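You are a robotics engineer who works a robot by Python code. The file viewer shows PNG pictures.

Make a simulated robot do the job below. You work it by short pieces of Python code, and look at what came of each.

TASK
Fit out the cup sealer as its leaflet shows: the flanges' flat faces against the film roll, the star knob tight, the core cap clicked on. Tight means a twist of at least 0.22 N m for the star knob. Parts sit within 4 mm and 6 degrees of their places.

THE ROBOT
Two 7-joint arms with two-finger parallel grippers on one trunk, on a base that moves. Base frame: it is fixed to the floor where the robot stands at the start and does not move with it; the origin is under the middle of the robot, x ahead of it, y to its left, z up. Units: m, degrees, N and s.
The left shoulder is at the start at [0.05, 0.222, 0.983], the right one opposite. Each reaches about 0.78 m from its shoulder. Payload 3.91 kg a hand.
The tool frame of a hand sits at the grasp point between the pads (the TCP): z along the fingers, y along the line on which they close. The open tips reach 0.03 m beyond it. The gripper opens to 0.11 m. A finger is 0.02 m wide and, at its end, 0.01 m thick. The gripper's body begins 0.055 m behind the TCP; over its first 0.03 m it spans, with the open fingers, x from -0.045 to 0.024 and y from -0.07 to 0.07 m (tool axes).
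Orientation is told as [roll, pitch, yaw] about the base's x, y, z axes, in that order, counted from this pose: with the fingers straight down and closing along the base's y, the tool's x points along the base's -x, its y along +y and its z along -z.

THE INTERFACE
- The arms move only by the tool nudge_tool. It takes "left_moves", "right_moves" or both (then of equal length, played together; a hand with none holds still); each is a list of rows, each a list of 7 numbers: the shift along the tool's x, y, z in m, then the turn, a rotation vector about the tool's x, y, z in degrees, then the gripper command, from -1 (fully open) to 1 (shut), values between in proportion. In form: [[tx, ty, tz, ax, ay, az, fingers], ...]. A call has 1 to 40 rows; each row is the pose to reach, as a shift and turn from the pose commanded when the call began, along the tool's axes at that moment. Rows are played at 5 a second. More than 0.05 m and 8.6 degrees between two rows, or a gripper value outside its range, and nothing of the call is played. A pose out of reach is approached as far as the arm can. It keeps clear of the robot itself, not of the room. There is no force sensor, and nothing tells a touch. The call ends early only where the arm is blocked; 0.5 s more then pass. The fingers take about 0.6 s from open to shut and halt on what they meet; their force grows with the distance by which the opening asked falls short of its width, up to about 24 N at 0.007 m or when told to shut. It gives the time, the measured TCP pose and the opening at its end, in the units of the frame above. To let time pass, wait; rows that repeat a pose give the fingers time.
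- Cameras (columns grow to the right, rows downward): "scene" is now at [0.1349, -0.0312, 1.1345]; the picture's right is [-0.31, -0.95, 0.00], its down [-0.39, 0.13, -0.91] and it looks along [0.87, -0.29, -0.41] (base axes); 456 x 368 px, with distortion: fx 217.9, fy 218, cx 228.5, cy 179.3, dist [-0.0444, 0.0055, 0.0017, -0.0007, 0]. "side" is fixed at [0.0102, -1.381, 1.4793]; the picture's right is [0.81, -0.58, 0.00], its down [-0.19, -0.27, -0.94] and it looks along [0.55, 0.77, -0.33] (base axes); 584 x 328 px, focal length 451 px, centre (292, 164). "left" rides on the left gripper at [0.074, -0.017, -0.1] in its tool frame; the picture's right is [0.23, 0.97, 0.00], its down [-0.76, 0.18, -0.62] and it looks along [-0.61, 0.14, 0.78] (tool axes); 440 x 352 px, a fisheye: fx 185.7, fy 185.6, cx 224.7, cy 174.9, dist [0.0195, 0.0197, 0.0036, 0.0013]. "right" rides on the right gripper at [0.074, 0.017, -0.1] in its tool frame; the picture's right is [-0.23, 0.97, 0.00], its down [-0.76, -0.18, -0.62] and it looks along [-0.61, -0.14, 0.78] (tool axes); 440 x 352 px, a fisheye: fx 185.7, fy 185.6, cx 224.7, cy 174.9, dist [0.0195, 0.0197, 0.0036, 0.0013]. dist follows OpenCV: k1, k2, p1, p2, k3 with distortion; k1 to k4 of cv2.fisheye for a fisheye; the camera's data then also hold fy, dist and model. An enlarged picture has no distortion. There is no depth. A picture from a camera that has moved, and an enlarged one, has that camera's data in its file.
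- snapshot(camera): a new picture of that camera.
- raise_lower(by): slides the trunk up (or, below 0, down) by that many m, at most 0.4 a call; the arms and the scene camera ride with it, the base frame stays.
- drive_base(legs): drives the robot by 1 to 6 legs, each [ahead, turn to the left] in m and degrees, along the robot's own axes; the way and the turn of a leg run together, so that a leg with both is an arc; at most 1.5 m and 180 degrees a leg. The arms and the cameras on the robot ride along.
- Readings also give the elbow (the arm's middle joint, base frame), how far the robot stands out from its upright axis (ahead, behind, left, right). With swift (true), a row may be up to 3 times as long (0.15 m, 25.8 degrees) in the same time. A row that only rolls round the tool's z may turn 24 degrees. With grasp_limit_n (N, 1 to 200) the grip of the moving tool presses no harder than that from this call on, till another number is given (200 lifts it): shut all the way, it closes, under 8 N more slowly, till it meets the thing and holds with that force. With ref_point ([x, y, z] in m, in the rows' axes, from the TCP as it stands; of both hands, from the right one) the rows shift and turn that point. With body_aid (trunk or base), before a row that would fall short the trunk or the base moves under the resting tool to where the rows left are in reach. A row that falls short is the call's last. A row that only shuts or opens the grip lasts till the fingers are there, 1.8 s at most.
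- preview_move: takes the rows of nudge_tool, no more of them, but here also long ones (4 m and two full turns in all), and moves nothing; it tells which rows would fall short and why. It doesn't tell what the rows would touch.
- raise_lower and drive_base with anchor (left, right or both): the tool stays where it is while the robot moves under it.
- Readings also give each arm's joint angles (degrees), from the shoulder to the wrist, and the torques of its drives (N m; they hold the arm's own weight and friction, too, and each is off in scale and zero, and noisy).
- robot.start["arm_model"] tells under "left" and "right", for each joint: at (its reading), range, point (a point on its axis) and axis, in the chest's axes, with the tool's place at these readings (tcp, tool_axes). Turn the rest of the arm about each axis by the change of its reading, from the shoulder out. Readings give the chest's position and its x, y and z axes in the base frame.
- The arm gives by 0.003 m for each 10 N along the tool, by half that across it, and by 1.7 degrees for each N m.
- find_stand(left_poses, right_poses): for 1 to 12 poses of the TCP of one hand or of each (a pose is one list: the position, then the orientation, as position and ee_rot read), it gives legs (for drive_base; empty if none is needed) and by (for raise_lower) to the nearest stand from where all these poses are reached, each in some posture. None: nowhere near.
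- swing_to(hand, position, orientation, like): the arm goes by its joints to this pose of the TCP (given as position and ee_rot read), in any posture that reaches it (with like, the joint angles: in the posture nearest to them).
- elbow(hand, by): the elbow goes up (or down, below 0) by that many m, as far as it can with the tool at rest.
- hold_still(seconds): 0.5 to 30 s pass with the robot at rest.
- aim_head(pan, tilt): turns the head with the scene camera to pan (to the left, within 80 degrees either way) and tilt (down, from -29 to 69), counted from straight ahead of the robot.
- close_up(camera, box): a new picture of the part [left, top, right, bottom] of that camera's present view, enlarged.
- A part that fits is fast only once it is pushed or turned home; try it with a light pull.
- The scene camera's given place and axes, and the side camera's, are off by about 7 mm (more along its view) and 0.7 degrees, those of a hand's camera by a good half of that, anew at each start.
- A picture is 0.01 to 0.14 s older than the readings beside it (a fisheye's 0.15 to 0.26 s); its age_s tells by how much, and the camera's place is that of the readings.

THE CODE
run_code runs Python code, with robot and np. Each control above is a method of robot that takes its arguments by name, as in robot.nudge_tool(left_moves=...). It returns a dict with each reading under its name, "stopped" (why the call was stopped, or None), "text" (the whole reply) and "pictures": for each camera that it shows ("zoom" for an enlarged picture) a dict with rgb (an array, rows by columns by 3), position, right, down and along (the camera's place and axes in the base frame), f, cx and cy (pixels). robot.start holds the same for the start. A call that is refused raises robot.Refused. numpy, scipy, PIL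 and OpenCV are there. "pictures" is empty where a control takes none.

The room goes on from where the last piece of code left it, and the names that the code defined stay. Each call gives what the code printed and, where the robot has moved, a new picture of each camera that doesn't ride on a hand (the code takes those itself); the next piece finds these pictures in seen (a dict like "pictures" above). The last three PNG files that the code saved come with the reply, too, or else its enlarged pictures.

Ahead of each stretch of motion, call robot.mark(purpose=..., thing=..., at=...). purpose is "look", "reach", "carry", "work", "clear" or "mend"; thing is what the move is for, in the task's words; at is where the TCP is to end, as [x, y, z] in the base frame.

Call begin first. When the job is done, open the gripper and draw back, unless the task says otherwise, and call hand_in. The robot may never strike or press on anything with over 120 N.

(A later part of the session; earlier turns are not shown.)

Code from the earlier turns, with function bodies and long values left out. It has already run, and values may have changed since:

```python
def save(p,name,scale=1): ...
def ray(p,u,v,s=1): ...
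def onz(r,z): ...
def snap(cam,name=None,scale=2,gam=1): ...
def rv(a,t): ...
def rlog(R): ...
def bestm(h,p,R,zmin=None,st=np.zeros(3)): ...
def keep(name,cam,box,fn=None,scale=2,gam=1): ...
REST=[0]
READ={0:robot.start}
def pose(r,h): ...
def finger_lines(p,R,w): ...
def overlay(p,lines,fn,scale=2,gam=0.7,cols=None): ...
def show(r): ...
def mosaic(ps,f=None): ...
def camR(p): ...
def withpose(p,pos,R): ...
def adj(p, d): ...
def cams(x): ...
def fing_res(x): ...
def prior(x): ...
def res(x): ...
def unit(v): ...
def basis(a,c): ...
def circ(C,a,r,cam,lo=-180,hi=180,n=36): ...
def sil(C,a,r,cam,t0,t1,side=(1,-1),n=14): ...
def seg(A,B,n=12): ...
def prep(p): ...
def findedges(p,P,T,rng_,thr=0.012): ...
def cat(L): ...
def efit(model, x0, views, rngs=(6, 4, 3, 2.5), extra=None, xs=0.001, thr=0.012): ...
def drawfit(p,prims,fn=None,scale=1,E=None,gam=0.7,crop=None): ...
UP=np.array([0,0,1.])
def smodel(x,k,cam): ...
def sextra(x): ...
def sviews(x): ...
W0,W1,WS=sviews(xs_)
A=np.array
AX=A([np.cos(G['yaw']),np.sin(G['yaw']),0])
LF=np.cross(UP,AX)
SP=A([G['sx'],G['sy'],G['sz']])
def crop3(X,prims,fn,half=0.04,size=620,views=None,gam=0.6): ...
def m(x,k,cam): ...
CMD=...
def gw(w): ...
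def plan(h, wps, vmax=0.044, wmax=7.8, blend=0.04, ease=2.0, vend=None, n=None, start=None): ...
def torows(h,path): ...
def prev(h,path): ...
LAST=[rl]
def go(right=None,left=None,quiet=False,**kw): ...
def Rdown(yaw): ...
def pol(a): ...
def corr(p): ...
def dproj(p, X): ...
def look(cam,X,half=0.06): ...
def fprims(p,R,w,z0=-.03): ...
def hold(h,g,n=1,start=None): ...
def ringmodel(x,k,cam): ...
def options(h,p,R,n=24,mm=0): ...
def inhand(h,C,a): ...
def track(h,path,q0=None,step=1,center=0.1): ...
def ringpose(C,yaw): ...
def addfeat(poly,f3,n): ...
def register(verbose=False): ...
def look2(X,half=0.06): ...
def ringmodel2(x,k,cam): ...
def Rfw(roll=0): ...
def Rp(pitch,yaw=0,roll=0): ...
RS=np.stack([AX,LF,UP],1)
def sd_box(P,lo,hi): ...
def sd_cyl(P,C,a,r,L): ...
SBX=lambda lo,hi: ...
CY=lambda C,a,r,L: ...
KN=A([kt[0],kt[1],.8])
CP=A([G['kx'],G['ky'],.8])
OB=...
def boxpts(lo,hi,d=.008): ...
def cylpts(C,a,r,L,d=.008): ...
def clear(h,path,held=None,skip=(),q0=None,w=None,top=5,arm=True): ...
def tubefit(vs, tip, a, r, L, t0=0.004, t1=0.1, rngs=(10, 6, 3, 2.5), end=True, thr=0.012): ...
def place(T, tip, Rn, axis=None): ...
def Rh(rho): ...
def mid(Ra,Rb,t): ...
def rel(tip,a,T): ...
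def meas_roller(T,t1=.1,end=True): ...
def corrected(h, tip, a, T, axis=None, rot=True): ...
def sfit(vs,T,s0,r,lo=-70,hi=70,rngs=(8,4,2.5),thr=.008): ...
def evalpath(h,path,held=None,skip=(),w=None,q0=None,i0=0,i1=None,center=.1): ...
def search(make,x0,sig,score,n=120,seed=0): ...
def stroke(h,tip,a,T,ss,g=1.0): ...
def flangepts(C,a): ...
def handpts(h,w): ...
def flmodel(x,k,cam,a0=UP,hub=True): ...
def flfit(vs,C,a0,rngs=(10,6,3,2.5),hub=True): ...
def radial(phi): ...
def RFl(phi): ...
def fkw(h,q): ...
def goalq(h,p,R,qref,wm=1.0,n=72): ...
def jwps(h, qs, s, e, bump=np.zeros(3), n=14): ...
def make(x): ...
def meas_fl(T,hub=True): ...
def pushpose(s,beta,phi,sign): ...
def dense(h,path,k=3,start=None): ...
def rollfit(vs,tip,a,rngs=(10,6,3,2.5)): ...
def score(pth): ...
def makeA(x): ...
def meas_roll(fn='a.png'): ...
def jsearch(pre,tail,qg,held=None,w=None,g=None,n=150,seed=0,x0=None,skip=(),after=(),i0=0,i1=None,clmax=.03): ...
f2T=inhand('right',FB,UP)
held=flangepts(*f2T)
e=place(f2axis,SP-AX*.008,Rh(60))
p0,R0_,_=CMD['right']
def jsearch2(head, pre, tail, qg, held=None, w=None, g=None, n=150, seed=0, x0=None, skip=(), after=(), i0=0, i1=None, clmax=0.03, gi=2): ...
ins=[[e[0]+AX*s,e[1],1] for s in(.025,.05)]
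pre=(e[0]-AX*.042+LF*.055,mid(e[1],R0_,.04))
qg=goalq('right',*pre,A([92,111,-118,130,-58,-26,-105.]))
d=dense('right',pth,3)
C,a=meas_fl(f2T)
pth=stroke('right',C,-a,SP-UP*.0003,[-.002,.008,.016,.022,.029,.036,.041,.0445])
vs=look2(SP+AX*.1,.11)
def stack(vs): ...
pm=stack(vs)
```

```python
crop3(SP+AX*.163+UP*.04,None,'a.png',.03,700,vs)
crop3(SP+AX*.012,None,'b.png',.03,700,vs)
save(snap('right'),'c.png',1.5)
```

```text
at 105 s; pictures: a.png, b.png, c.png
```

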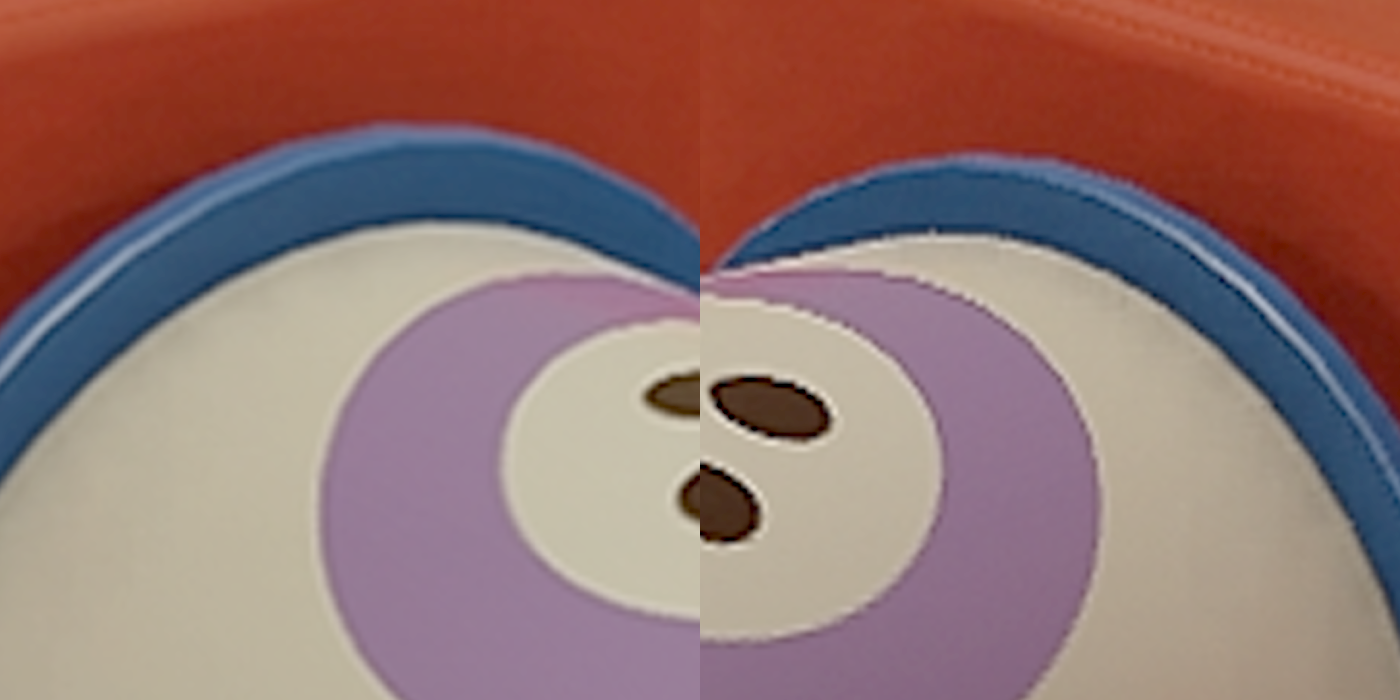

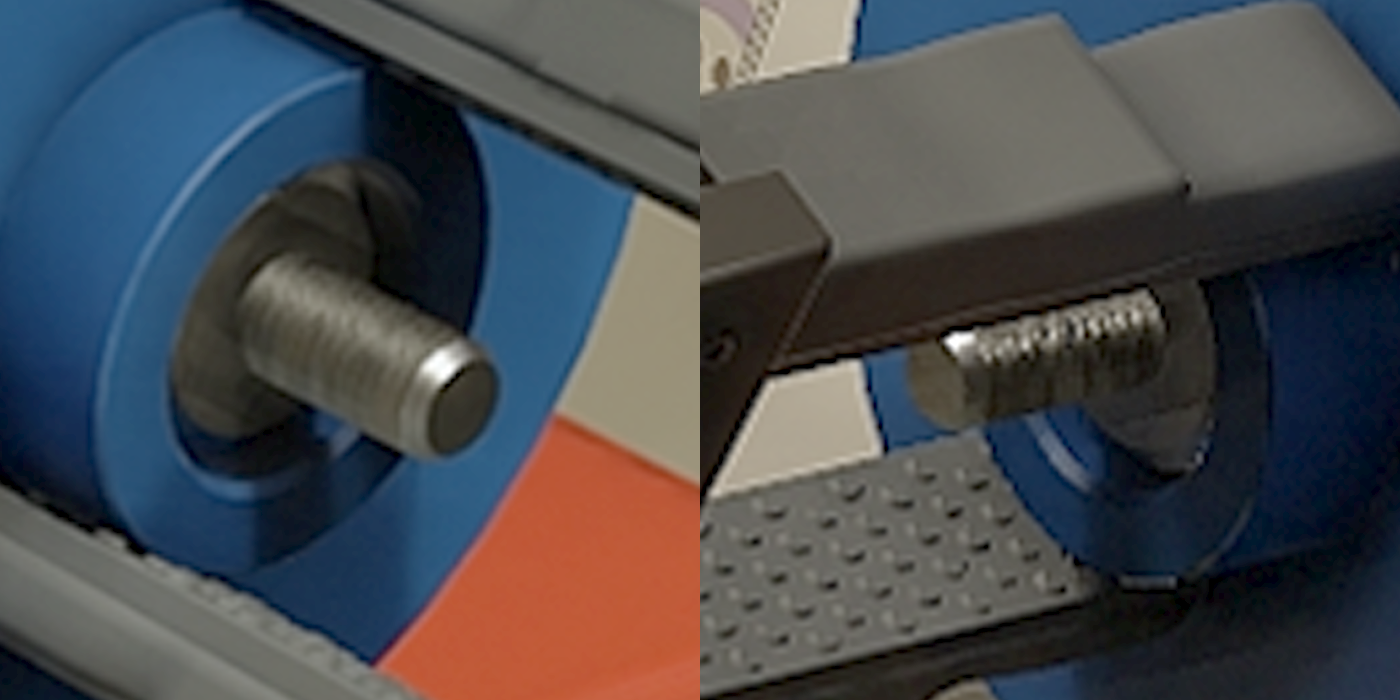

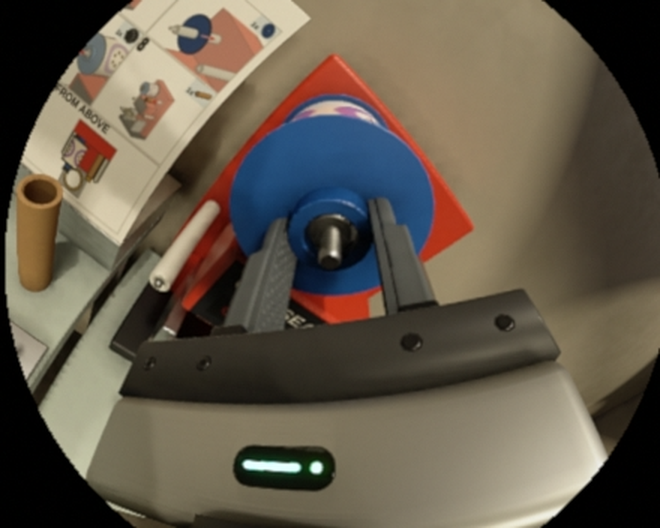

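```python
p0,R0_,_=CMD['right']
robot.mark(purpose='clear',thing='outer flange',at=list(p0-AX*.06))
op=[[p0-AX*.004,R0_,1.0],[p0-AX*.004,R0_,gw(.062)],[p0-AX*.004,R0_,gw(.062)]]
r=go(right=op+plan('right',[(p0-AX*.062,)],start=op[-1],vmax=.03,ease=1.2))
vs=look2(SP+AX*.1,.11);stack(vs)
OB['flange2']=CY(SP+AX*.034,AX,.057,.004);OB['hub2']=CY(SP+AX*.0178,AX,.022,.02)
def knobmodel(x,k,cam):
    C=A([x[0],x[1],.8]);L=[circ(C+UP*.0007,UP,x[3],cam,-75,75,20),circ(C+UP*(x[4]-.001),UP,x[3]-.0005,cam,140,220,8)]
    for i in range(6):
        d=pol(np.degrees(x[2])+60*i);c=C+d*x[5]+UP*x[6];t=np.radians(np.linspace(-65,65,9))[:,None];n=np.cross(UP,d)
        L.append((c+x[7]*(np.cos(t)*d+np.sin(t)*n),-np.sin(t)*d+np.cos(t)*n))
    return L
l1=onz(ray(W1,943,1172),.823)-KN;print(np.degrees(np.arctan2(l1[1],l1[0])),l1)
xk,med,_,_=efit(knobmodel,[KN[0],KN[1],np.arctan2(l1[1],l1[0]),.0195,.0255,.0198,.023,.004],lambda x:[W0,W1,WS],rngs=(4,3,2.5),thr=.01);print(xk,np.degrees(xk[2]),med)
crop3(KN+UP*.012,lambda c:knobmodel(xk,0,c),'a.png',.035,550)
def capmodel(x,k,cam):
    C=A([x[0],x[1],.8]);return [circ(C+UP*.0005,UP,x[2]-.0002,cam,-75,75,20),circ(C+UP*(x[3]-.0005),UP,x[2]-.001,cam,120,240,16),sil(C,UP,x[2],cam,.002,.012,n=6)]
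xc,med,_,_=efit(capmodel,[CP[0],CP[1],.018,.018],lambda x:[W0,W1,WS],rngs=(4,3,2.5));print(xc,med)
crop3(CP+UP*.01,lambda c:capmodel(xc,0,c),'b.png',.03,500)
```

```text
right t 106.7 at [ 0.7473 -0.5031  1.0644] err mm [ 0.  -1.   1.3] deg [-0.2   0.01 -0.2 ] w 0.0618 
  q [66.1, 108.0, -97.9, 125.0, -64.6, -35.4, -92.6] tau [2.85, 3.67, 5.08, 0.89, -0.34, -0.78, 0.06] elbow [0.3173, -0.5615, 1.2071] chest [0.3371, -0.0508, 1.1796]
reg n 68 med px 0.13 shift mm [ 0.3  0.4 -1.9] deg [-0.014  0.037  0.008]
outer flange 0.25 tip s,l,z mm [37.72 -0.07 -0.86] axis yaw,pitch deg [-0.13 -0.08]
roll far end (0.16196, 0.25) inner flange back edge (0.16659, 0.19)
-31.563519856419944 [ 0.0171 -0.0105  0.023 ]
[ 0.619  -0.3211 -0.5507  0.0199  0.0264  0.0183  0.0247  0.0048] -31.550733481373747 0.26611102591816993
[ 0.6939 -0.3436  0.0179  0.0179] 0.2561552914077197
at 107 s; pictures: scene, side, a.png, b.png
```

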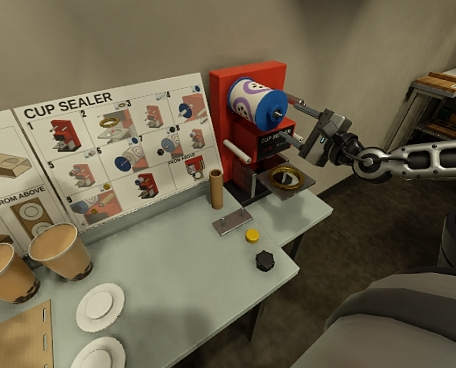

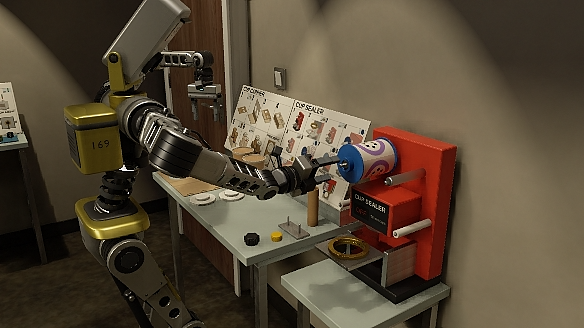

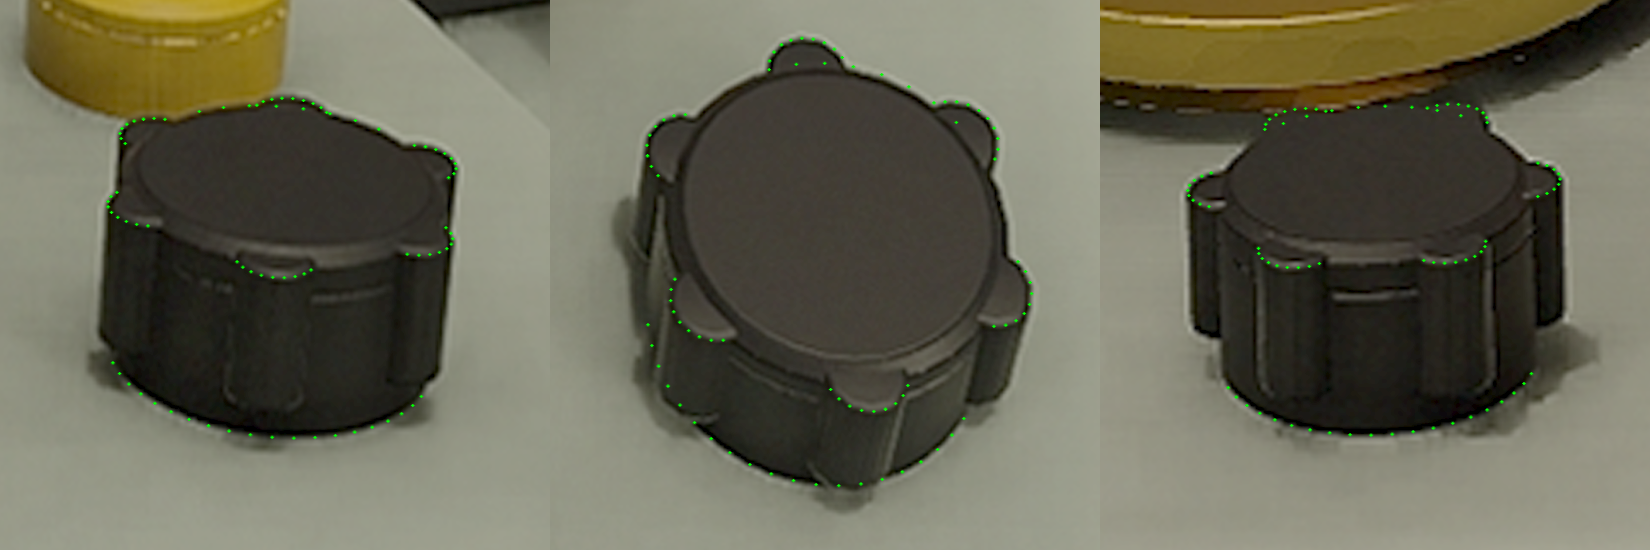

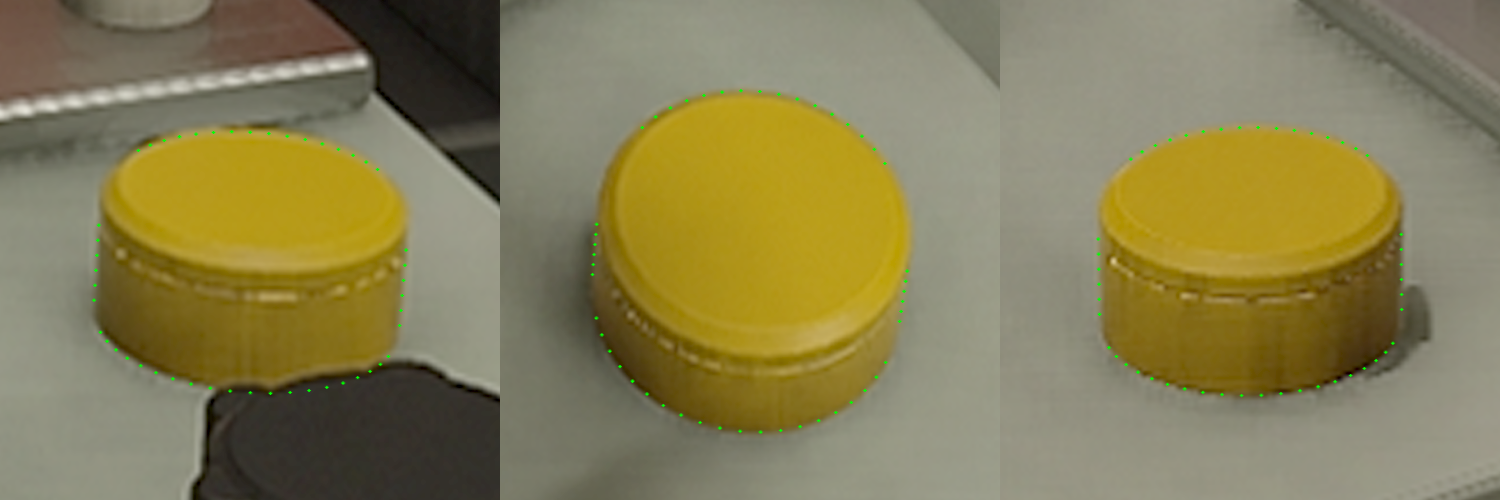

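```python
KN=A([xk[0],xk[1],.8]);CP=A([xc[0],xc[1],.8])
p0,R0_,_=CMD['right'];Rk=Rdown(28.5)
pre=(KN+UP*.10,Rk);qg=goalq('right',*pre,A([67,70,-90,129,-112,75,-138.]));print(np.round(qg))
pth,x=jsearch2([(p0-AX*.008,)],pre,[(KN+UP*.033,)],qg,w=.064,g=gw(.062),i0=1,i1=-3,n=150,x0=np.r_[np.zeros(7),-.01,0,0])
clear('right',dense('right',pth,2),arm=False);clear('right',pth);track('right',pth,step=2);prev('right',pth);
```

```text
[  69.   76.  -91.  136. -109.   79. -147.]
search 149 [  4.162  -0.302  -1.203  -8.25    1.59   -8.054 -16.958  -0.036   0.006   0.001] (np.float64(-0.27501436387143663), 8, np.float64(0.03), 24, array([  56.,   72.,  -90.,  129., -120.,   72., -147.]), 7, np.float64(0.392))
  clearances: [('fing', 'table', 3, 47), ('fing', 'knob', 7, 47), ('fing', 'stud', 27, 4), ('fing', 'cap', 29, 45), ('fing', 'hub2', 41, 5)] | joint margin 99 [ 66. 108. -98. 125. -65. -35. -93.]
  clearances: [('fing', 'table', 3, 23), ('fing', 'knob', 7, 23), ('fing', 'stud', 29, 1), ('fing', 'cap', 29, 22), ('fing', 'hub2', 41, 2)] | joint margin 8 [  56.   72.  -90.  129. -120.   72. -147.]
   0 [ 0.744 -0.499  1.062] [ 66. 108. -98. 125. -66. -35. -92.] m 19 e 0.0 elbow [ 0.31 -0.56  1.21]
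   2 [ 0.741 -0.465  1.047] [ 64. 108. -97. 127. -72. -29. -97.] m 17 e 0.0 elbow [ 0.32 -0.56  1.21]
   4 [ 0.739 -0.428  1.028] [  62.  106.  -95.  128.  -77.  -21. -105.] m 16 e 0.0 elbow [ 0.33 -0.56  1.21]
   6 [ 0.733 -0.396  1.01 ] [  61.  104.  -93.  129.  -82.  -12. -113.] m 15 e 0.0 elbow [ 0.34 -0.57  1.21]
   8 [ 0.726 -0.37   0.991] [  59.  102.  -90.  130.  -86.   -3. -121.] m 14 e 0.0 elbow [ 0.35 -0.57  1.2 ]
   10 [ 0.718 -0.349  0.974] [  59.   99.  -88.  130.  -91.    7. -129.] m 14 e 0.0 elbow [ 0.36 -0.57  1.2 ]
   12 [ 0.697 -0.324  0.951] [  58.   96.  -86.  131.  -94.   19. -134.] m 13 e 0.0 elbow [ 0.37 -0.57  1.19]
   14 [ 0.67  -0.304  0.928] [  58.   92.  -84.  133.  -98.   33. -137.] m 11 e 0.0 elbow [ 0.39 -0.57  1.18]
   16 [ 0.646 -0.298  0.912] [  59.   87.  -83.  135. -101.   48. -140.] m 9 e 0.0 elbow [ 0.41 -0.57  1.17]
   18 [ 0.629 -0.303  0.902] [  60.   82.  -83.  136. -105.   63. -143.] m 8 e 0.0 elbow [ 0.44 -0.57  1.15]
   20 [ 0.62  -0.317  0.898] [  63.   77.  -84.  136. -109.   77. -147.] m 8 e 0.0 elbow [ 0.46 -0.56  1.14]
   22 [ 0.619 -0.321  0.843] [  57.   73.  -90.  131. -118.   73. -147.] m 13 e 0.0 elbow [ 0.47 -0.55  1.12]
   23 [ 0.619 -0.321  0.833] [  56.   72.  -90.  129. -120.   72. -147.] m 15 e 0.0 elbow [ 0.47 -0.55  1.12]
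24 rows: every row is in reach
at 107 s; pictures: scene, side
```

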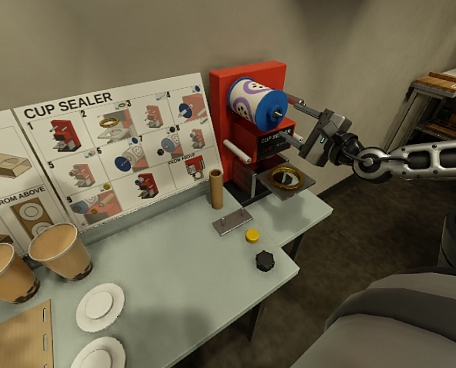

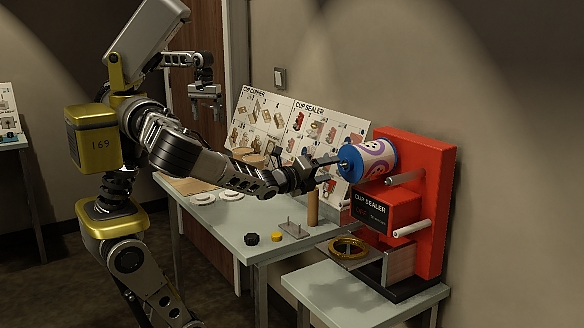

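```python
pth2=pth[:22]+[[KN+UP*z,Rk,pth[-1][2]] for z in(.05,.037,.033)]
print([np.round(p[0],3).tolist() for p in pth2[-6:]])
robot.mark(purpose='reach',thing='star knob',at=list(KN+UP*.033))
r=go(right=pth2)
vs=look2(KN+UP*.02,.05)
crop3(KN+UP*.02,lambda c:fprims(*CMD['right'][:2],r['right_gripper_width'])+knobmodel(xk,0,c),'a.png',.05,600,vs)
snap('right','b.png',1.5,.7);
```

```text
[[0.623, -0.309, 0.9], [0.62, -0.317, 0.898], [0.619, -0.321, 0.874], [0.619, -0.321, 0.85], [0.619, -0.321, 0.837], [0.619, -0.321, 0.833]]
right t 112.2 at [ 0.6186 -0.3213  0.8335] err mm [-0.4 -0.2  0.5] deg [ 0.18  0.1  -0.2 ] w 0.0618 
  q [56.9, 72.7, -90.6, 129.7, -119.0, 72.2, -147.0] tau [6.44, 3.81, 4.11, 2.77, 0.01, -0.07, -0.02] elbow [0.4728, -0.5525, 1.1178] chest [0.3368, -0.0517, 1.1804]
reg n 62 med px 0.1 shift mm [ 0.3  0.  -2.3] deg [-0.046  0.019 -0.   ]
at 112 s; pictures: scene, side, a.png, b.png
```

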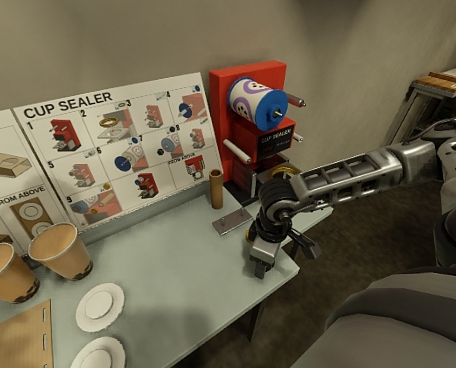

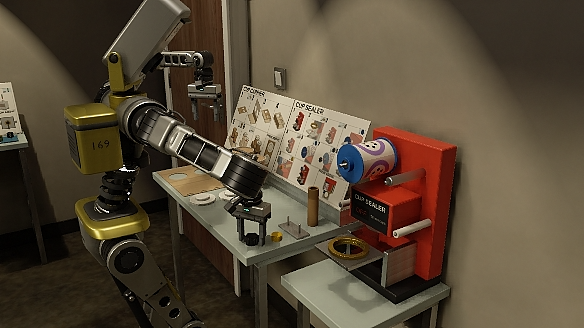

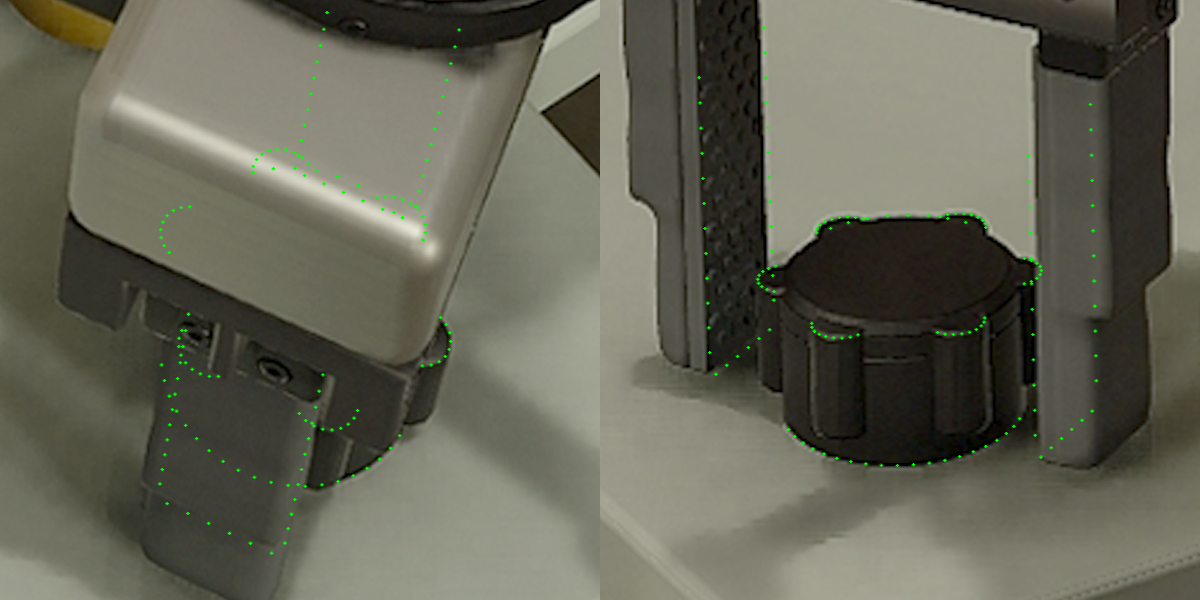

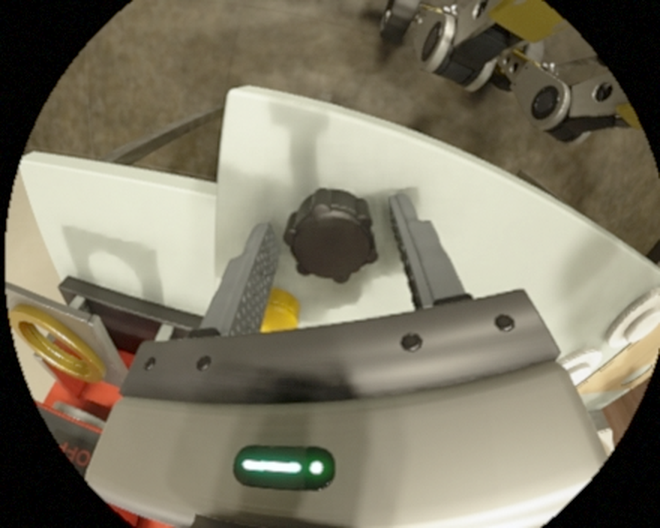

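```python
r=go(right=hold('right',1,1))
knT=inhand('right',KN,-UP);OB.pop('knob');held=cylpts(knT[0],-knT[1],.023,.026)
p0,R0_,_=CMD['right']
e=place(knT,SP-AX*.007,Rh(120));pre=(e[0]-AX*.025+LF*.025-UP*.015,mid(e[1],R0_,.05))
qg=goalq('right',*pre,A([66,108,-98,125,-65,-35,-152.]));print(np.round(qg))
ins=[[e[0]+AX*s,e[1],1] for s in(.025,)]
pth,x=jsearch2([(p0+UP*.045,)],pre,[(e[0]-AX*.014,e[1]),e],qg,held,w=.042,after=ins,i0=3,i1=-3,n=130)
d=dense('right',pth,3);clear('right',d[6:-6],held,arm=False);track('right',pth,step=3);prev('right',pth+ins);
```

```text
right t 113.1 at [ 0.6186 -0.3214  0.8332] err mm [-0.4 -0.3  0.2] deg [ 0.18  0.1  -0.2 ] w 0.0412 
  q [56.9, 72.7, -90.6, 129.7, -119.0, 72.1, -147.1] tau [6.89, 3.54, 4.02, 2.63, 0.04, -0.03, -0.01] elbow [0.4728, -0.5525, 1.1178] chest [0.3368, -0.0518, 1.1804]
[  64.  109.  -98.  129.  -65.  -34. -158.]
search 129 [-1.652 15.396  4.297  0.67  -2.459  1.222 -0.801  0.016 -0.004 -0.007] (np.float64(8.120025970264479), 11, np.float64(0.038), 19, array([  58.,  101.,  -88.,  120.,  -59.,  -35., -156.]), 8, np.float64(0.346))
  clearances: [('held', 'stud', 27, 44), ('fing', 'stud', 32, 44), ('held', 'cap', 38, 6), ('held', 'table', 38, 0), ('fing', 'table', 42, 0)] | joint margin 99 [  57.   73.  -91.  130. -119.   72. -147.]
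   0 [ 0.619 -0.321  0.843] [  58.   73.  -90.  131. -118.   73. -147.] m 13 e 0.0 elbow [ 0.47 -0.55  1.13]
   3 [ 0.632 -0.33   0.882] [  60.   83.  -86.  132. -106.   62. -150.] m 12 e 0.0 elbow [ 0.43 -0.57  1.16]
   6 [ 0.663 -0.358  0.909] [  59.   95.  -86.  130.  -97.   39. -152.] m 14 e 0.0 elbow [ 0.38 -0.57  1.19]
   9 [ 0.695 -0.392  0.953] [  61.  104.  -89.  128.  -88.   17. -154.] m 16 e 0.0 elbow [ 0.34 -0.57  1.21]
   12 [ 0.726 -0.409  0.997] [  60.  106.  -91.  128.  -78.   -6. -155.] m 16 e 0.0 elbow [ 0.33 -0.57  1.21]
   15 [ 0.737 -0.458  1.039] [  56.  108.  -91.  129.  -68.  -30. -155.] m 15 e 0.0 elbow [ 0.32 -0.56  1.22]
   18 [ 0.76  -0.502  1.065] [  56.  105.  -89.  123.  -62.  -37. -152.] m 20 e 0.0 elbow [ 0.33 -0.57  1.22]
20 rows: every row is in reach
at 113 s; pictures: scene, side
```

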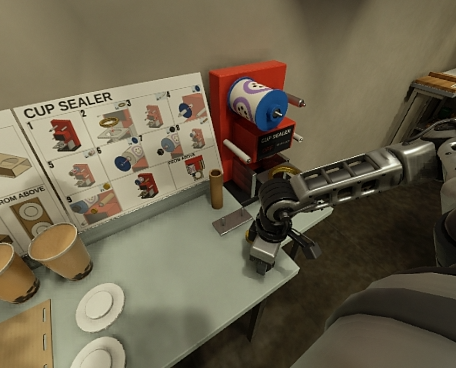

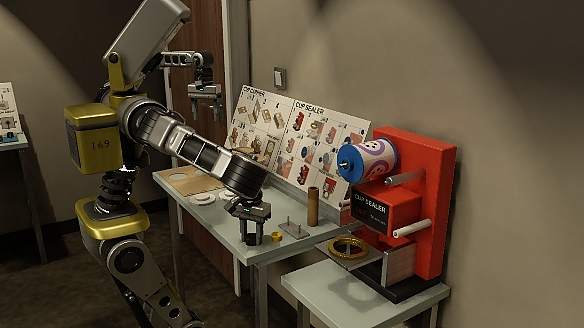

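```python
robot.mark(purpose='carry',thing='star knob',at=list(SP-AX*.018))
r=go(right=pth)
def knobfit(rngs=(6,4,2.5),C=None,fn='a.png',ang=0.):
    p,R,_=CMD['right'];C=p+R@knT[0] if C is None else C;a=R@knT[1];vs=look2(C-a*.012,.04)
    ey=unit(R[:,1]-a*(a@R[:,1]));ex=np.cross(ey,a)
    def m(x,k,cam):
        B=x[:3];L=[circ(B-a*.0007,a,.0199,cam,-75,75,24),circ(B-a*.0254,a,.0194,cam,100,260,16)]
        for i in range(6):
            t0=np.radians(30+60*i)+x[3];d=ey*np.cos(t0)+ex*np.sin(t0);n=np.cross(a,d);t=np.radians(np.linspace(-65,65,9))[:,None]
            L.append((B+d*.0183-a*.0247+.0048*(np.cos(t)*d+np.sin(t)*n),-np.sin(t)*d+np.cos(t)*n))
        return L
    x,med,E,so=efit(m,np.r_[C,np.radians(ang)],lambda x:vs,rngs=rngs,thr=.012);print('med',round(med,2),'lobe angle',round(np.degrees(x[3]),1),end=' ');rel(x[:3],a,SP)
    if fn:crop3(C-a*.008,lambda c:m(x,0,c)+[circ(SP,AX,.004,c,n=12)],fn,.04,700,vs,gam=.5)
    return x[:3],a,vs
tip,a,vs=knobfit()
```

```text
right t 117.4 at [ 0.7607 -0.503   1.0656] err mm [ 0.9 -1.1  0.7] deg [ 0.2  -0.09  0.2 ] w 0.0412 
  q [56.5, 105.5, -88.5, 123.4, -62.3, -36.9, -152.1] tau [3.34, 5.13, 5.68, 0.42, -0.22, -1.01, -0.02] elbow [0.336, -0.5648, 1.2139] chest [0.3373, -0.0524, 1.1808]
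reg n 67 med px 0.12 shift mm [ 0.1  0.1 -0.4] deg [-0.019  0.02   0.013]
med 0.41 lobe angle -0.6 tip s,l,z mm [-6.32 -1.17  1.39] axis yaw,pitch deg [-0.  0.]
at 117 s; pictures: scene, side, a.png
```

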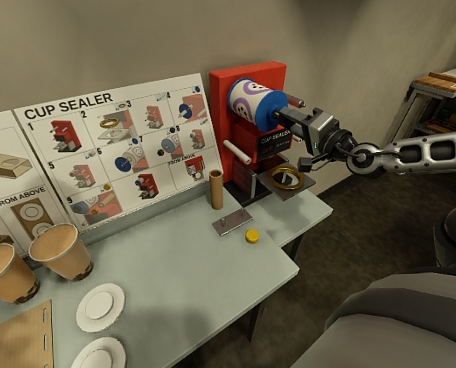

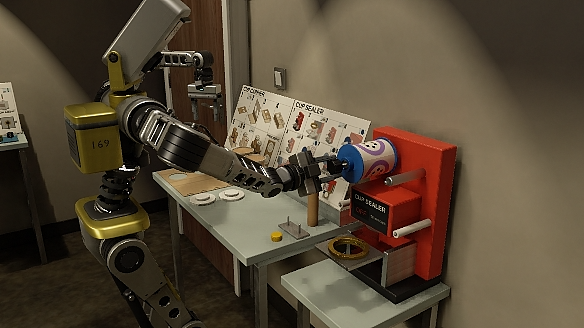

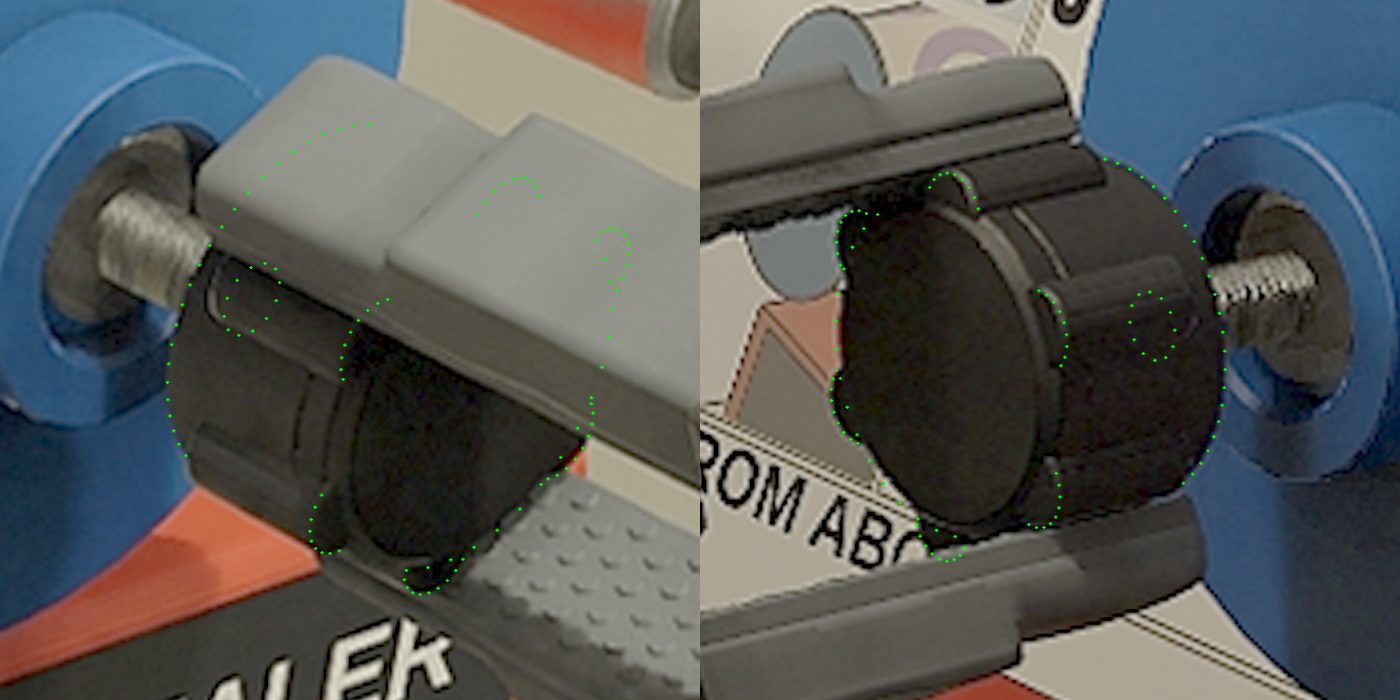

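```python
robot.mark(purpose='work',thing='star knob',at=list(SP-AX*.015))
pth=stroke('right',tip,a,SP,[-.004,-.002,.001,.005,.009])
r=go(right=pth);SK=.009
tip,a,vs=knobfit(C=SP+AX*.008,rngs=(10,6,4,2.5))
```

```text
right t 118.7 at [ 0.7745 -0.502   1.0652] err mm [-0.7 -0.9  1.7] deg [ 0.1  -0.09  0.2 ] w 0.0412 
  q [56.5, 102.8, -87.2, 121.3, -60.2, -36.2, -154.0] tau [4.24, 4.99, 5.05, 0.26, -0.29, -0.85, 0.05] elbow [0.3476, -0.57, 1.2089] chest [0.3373, -0.0523, 1.1808]
reg n 68 med px 0.11 shift mm [ 0.2  0.2 -0.3] deg [-0.024  0.023  0.01 ]
med 0.48 lobe angle -0.2 tip s,l,z mm [ 8.39 -0.39 -0.63] axis yaw,pitch deg [-0.  0.]
at 119 s; pictures: scene, side, a.png
```

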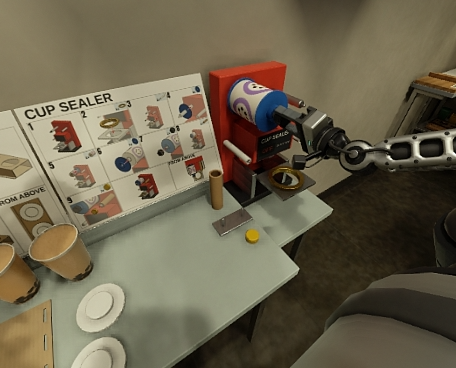

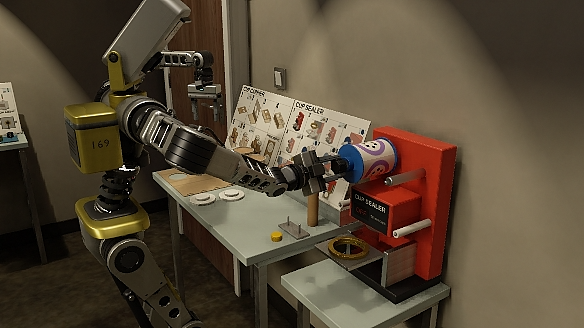

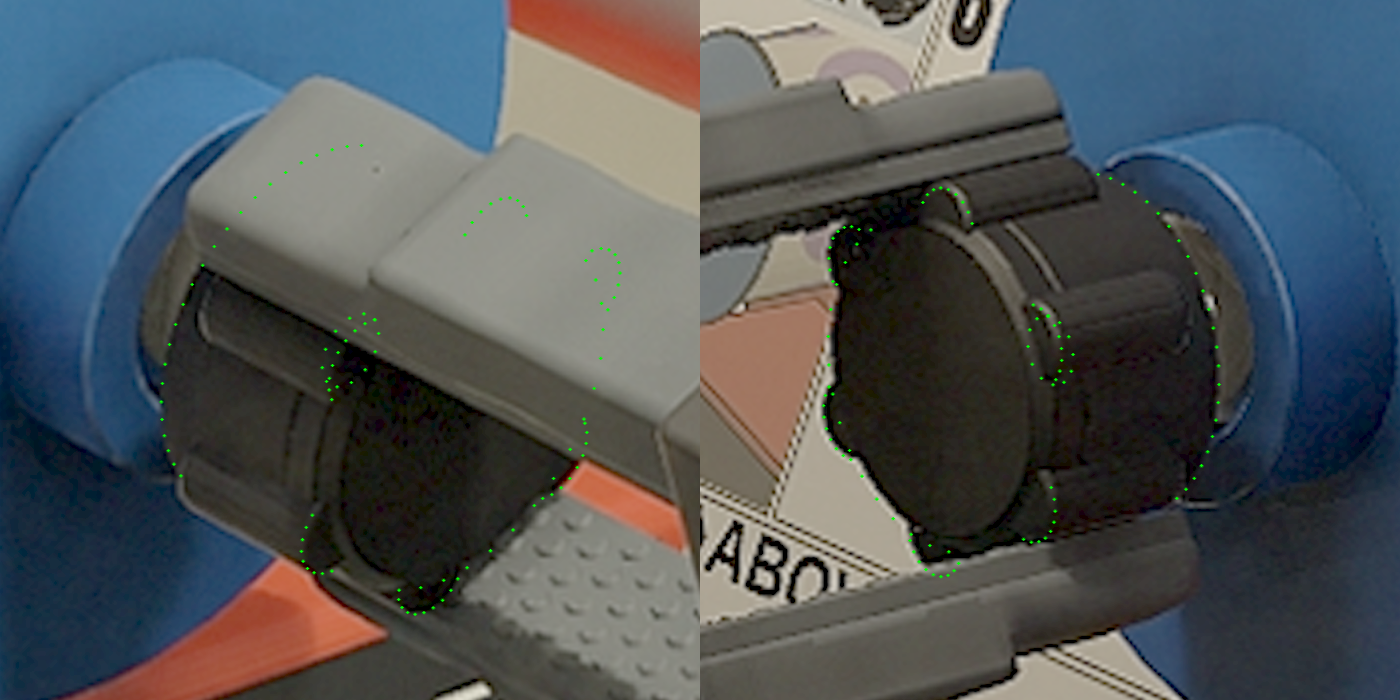

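```python
pth=stroke('right',tip,a,SP+A([0,-.0001,-.0002]),[.012,.015,.018]);SK=.018
r=go(right=pth)
tip,a,vs=knobfit(C=SP+AX*.016,rngs=(10,6,4,2.5))
```

```text
right t 119.4 at [ 0.776  -0.5021  1.0654] err mm [-8.8 -1.1  1.5] deg [ 0.1  -0.09  0.1 ] w 0.0412 
  q [56.4, 102.2, -86.8, 120.8, -59.7, -36.0, -154.5] tau [6.31, 2.12, 8.2, -1.7, -0.21, -0.84, 0.09] elbow [0.3471, -0.5694, 1.2073] chest [0.3349, -0.05, 1.1808]
reg n 66 med px 0.14 shift mm [-2.3  0.4 -0.2] deg [0.097 0.022 0.096]
med 0.59 lobe angle -8.9 tip s,l,z mm [19.74  0.02 -1.72] axis yaw,pitch deg [-0.  0.]
at 119 s; pictures: scene, side, a.png
```

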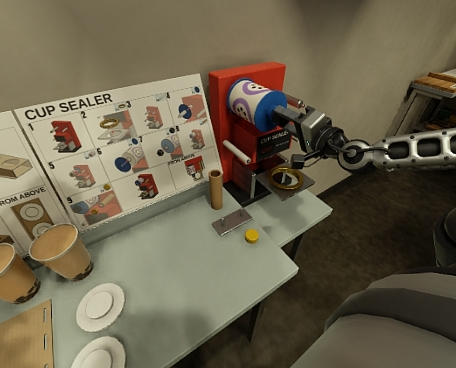

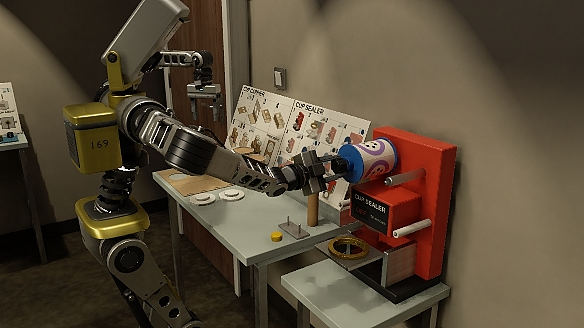

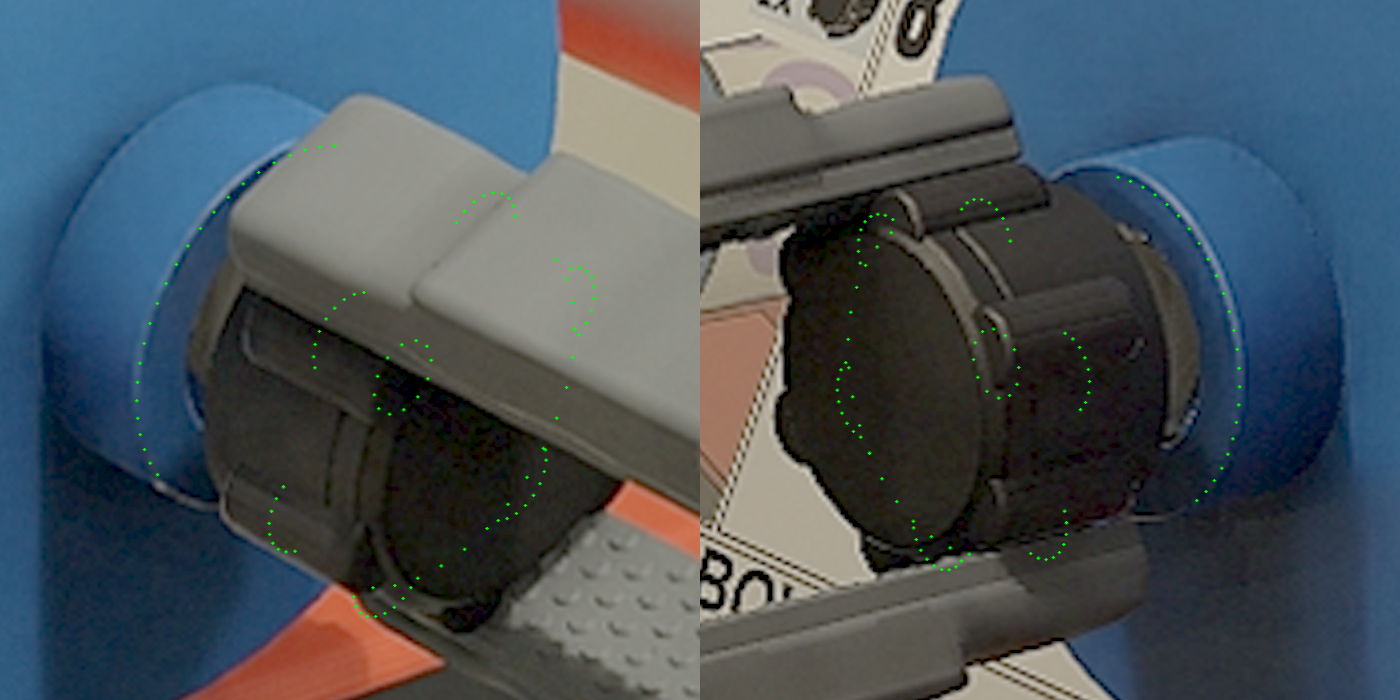

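```python
tip,a,vs=knobfit(C=SP+AX*.0095,rngs=(5,3,2.5))
def turn(deg,ds,n=None,step=22,g=1.0,start=None,ease=True):
    p,R,_=start or CMD['right'];n=n or int(np.ceil(abs(deg)/step))+(1 if ease else 0)
    w=np.ones(n)
    if ease and n>2:w[0]=w[-1]=.5
    f=np.cumsum(w)/w.sum();return [[p+AX*ds*t,R@rv([0,0,1],np.radians(deg*t)),g] for t in f]
def rollrows(path,deg_total):
    # rotation vectors past 180 degrees are written out, not wrapped
    rows=torows('right',path);prev_=0
    for row in rows:
        z=row[5]
        while z-prev_>180:z-=360
        while z-prev_<-180:z+=360
        row[5]=z;prev_=z;row[3]=row[4]=0.
    return rows
pth=turn(300,0.0)
print(np.round(rollrows(pth,300),3)[[0,1,-1]]);print(robot.preview_move(right_moves=rollrows(pth,300))['text'])
clear('right',pth,w=.06,arm=False)
```

```text
med 0.46 lobe angle -0.1 tip s,l,z mm [ 9.45 -0.06 -0.2 ] axis yaw,pitch deg [-0.  0.]
[[  0.      0.      0.      0.      0.     10.714   1.   ]
 [  0.      0.      0.      0.      0.     32.143   1.   ]
 [  0.      0.      0.      0.      0.    300.      1.   ]]
every row is in reach
  clearances: [('fing', 'hub2', 7, 12), ('fing', 'spindle', 17, 12), ('fing', 'flange2', 19, 0), ('fing', 'stud', 23, 12), ('fing', 'rollon', 24, 0)] | joint margin 99 [  56.  102.  -87.  121.  -60.  -36. -154.]
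at 119 s; pictures: scene, side, a.png
```

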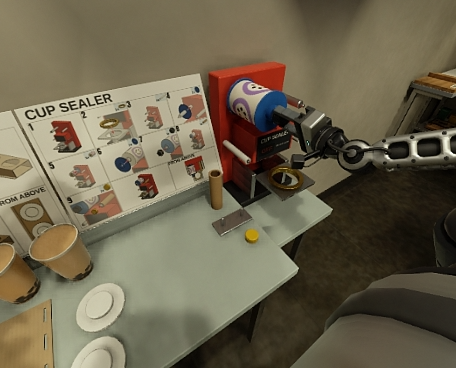

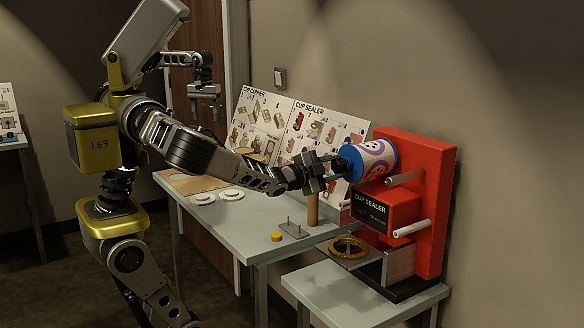

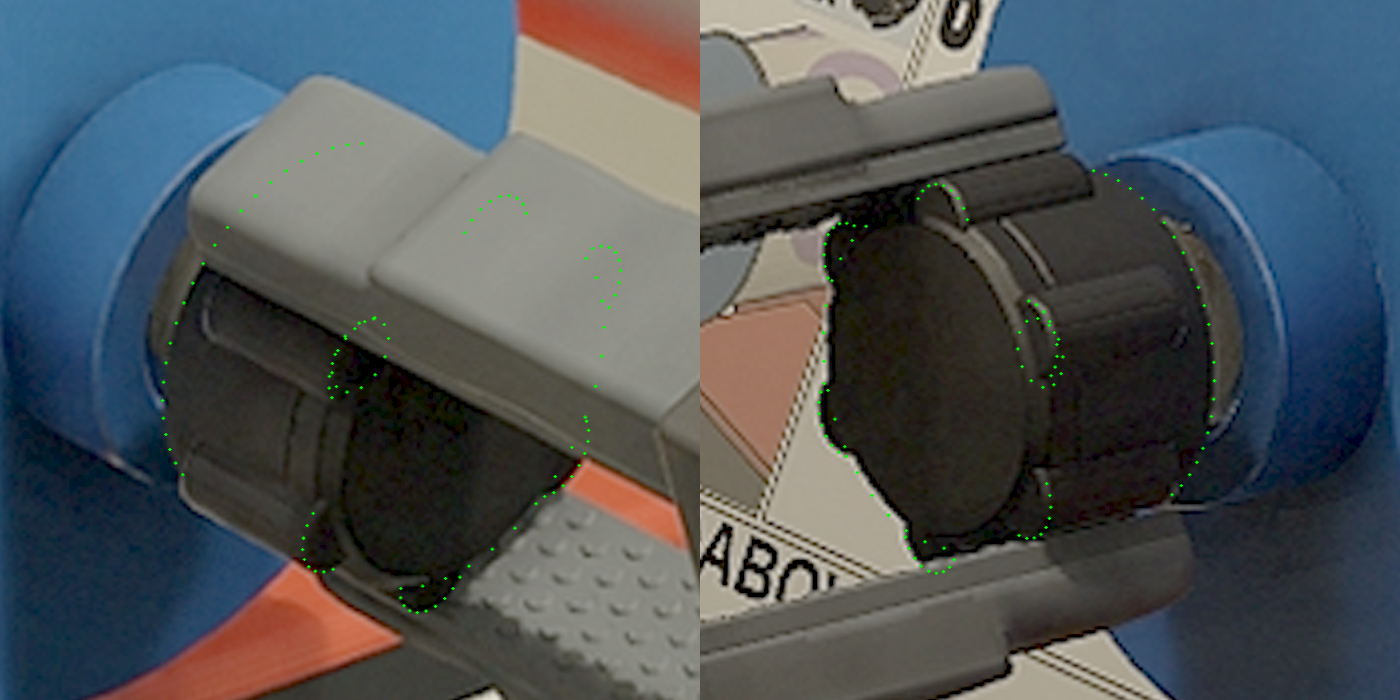

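```python
def gorows(path):
    p0,R0_,_=CMD['right'];rows=[];pz=0
    for p,R,g in path:
        D=R0_.T@R;z=np.degrees(np.arctan2(D[1,0],D[0,0]))
        while z-pz>180:z-=360
        while z-pz<-180:z+=360
        pz=z;t=R0_.T@(p-p0);rows.append([float(np.round(v,6)) for v in(t[0],t[1],t[2],0,0,z,g)])
    r=robot.nudge_tool(right_moves=rows);LAST[0]=r;REST[0]+=1;READ[REST[0]]={k:v for k,v in r.items() if k!='pictures'}
    if r['stopped']:print('STOPPED',r['stopped']);print(r['text'])
    CMD['right']=list(path[-1]);pm,Rm=pose(r,'right')
    print('t',r['time'],'err s,l,z mm',np.round(RS.T@(pm-CMD['right'][0])*1e3,1),'deg',np.round(RS.T@np.degrees(rlog(Rm@CMD['right'][1].T)),2),'w',r['right_gripper_width'],'\n  q',r['right_joint angles'],'tau',r['right_joint torques']);return r
f=turn(8,-.0025,n=1);SK-=.0025
pth=f+turn(172,0,start=f[-1],step=22)
r=gorows(pth);TURNED=180
tip,a,vs=knobfit(C=SP+AX*.011,rngs=(7,4,2.5))
```

```text
t 121.8 err s,l,z mm [-5.2 -2.2  1.5] deg [-0.4   0.09 -0.3 ] w 0.0412 
  q [76.9, 102.7, -104.0, 120.8, -57.9, -32.0, 20.4] tau [4.9, -1.24, 5.65, 1.23, -0.28, -0.07, 0.03]
reg n 68 med px 0.11 shift mm [-1.4  0.   0. ] deg [ 0.056 -0.017  0.044]
med 0.36 lobe angle 0.4 tip s,l,z mm [10.94 -0.02 -0.12] axis yaw,pitch deg [-0.  0.]
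at 122 s; pictures: scene, side, a.png
```

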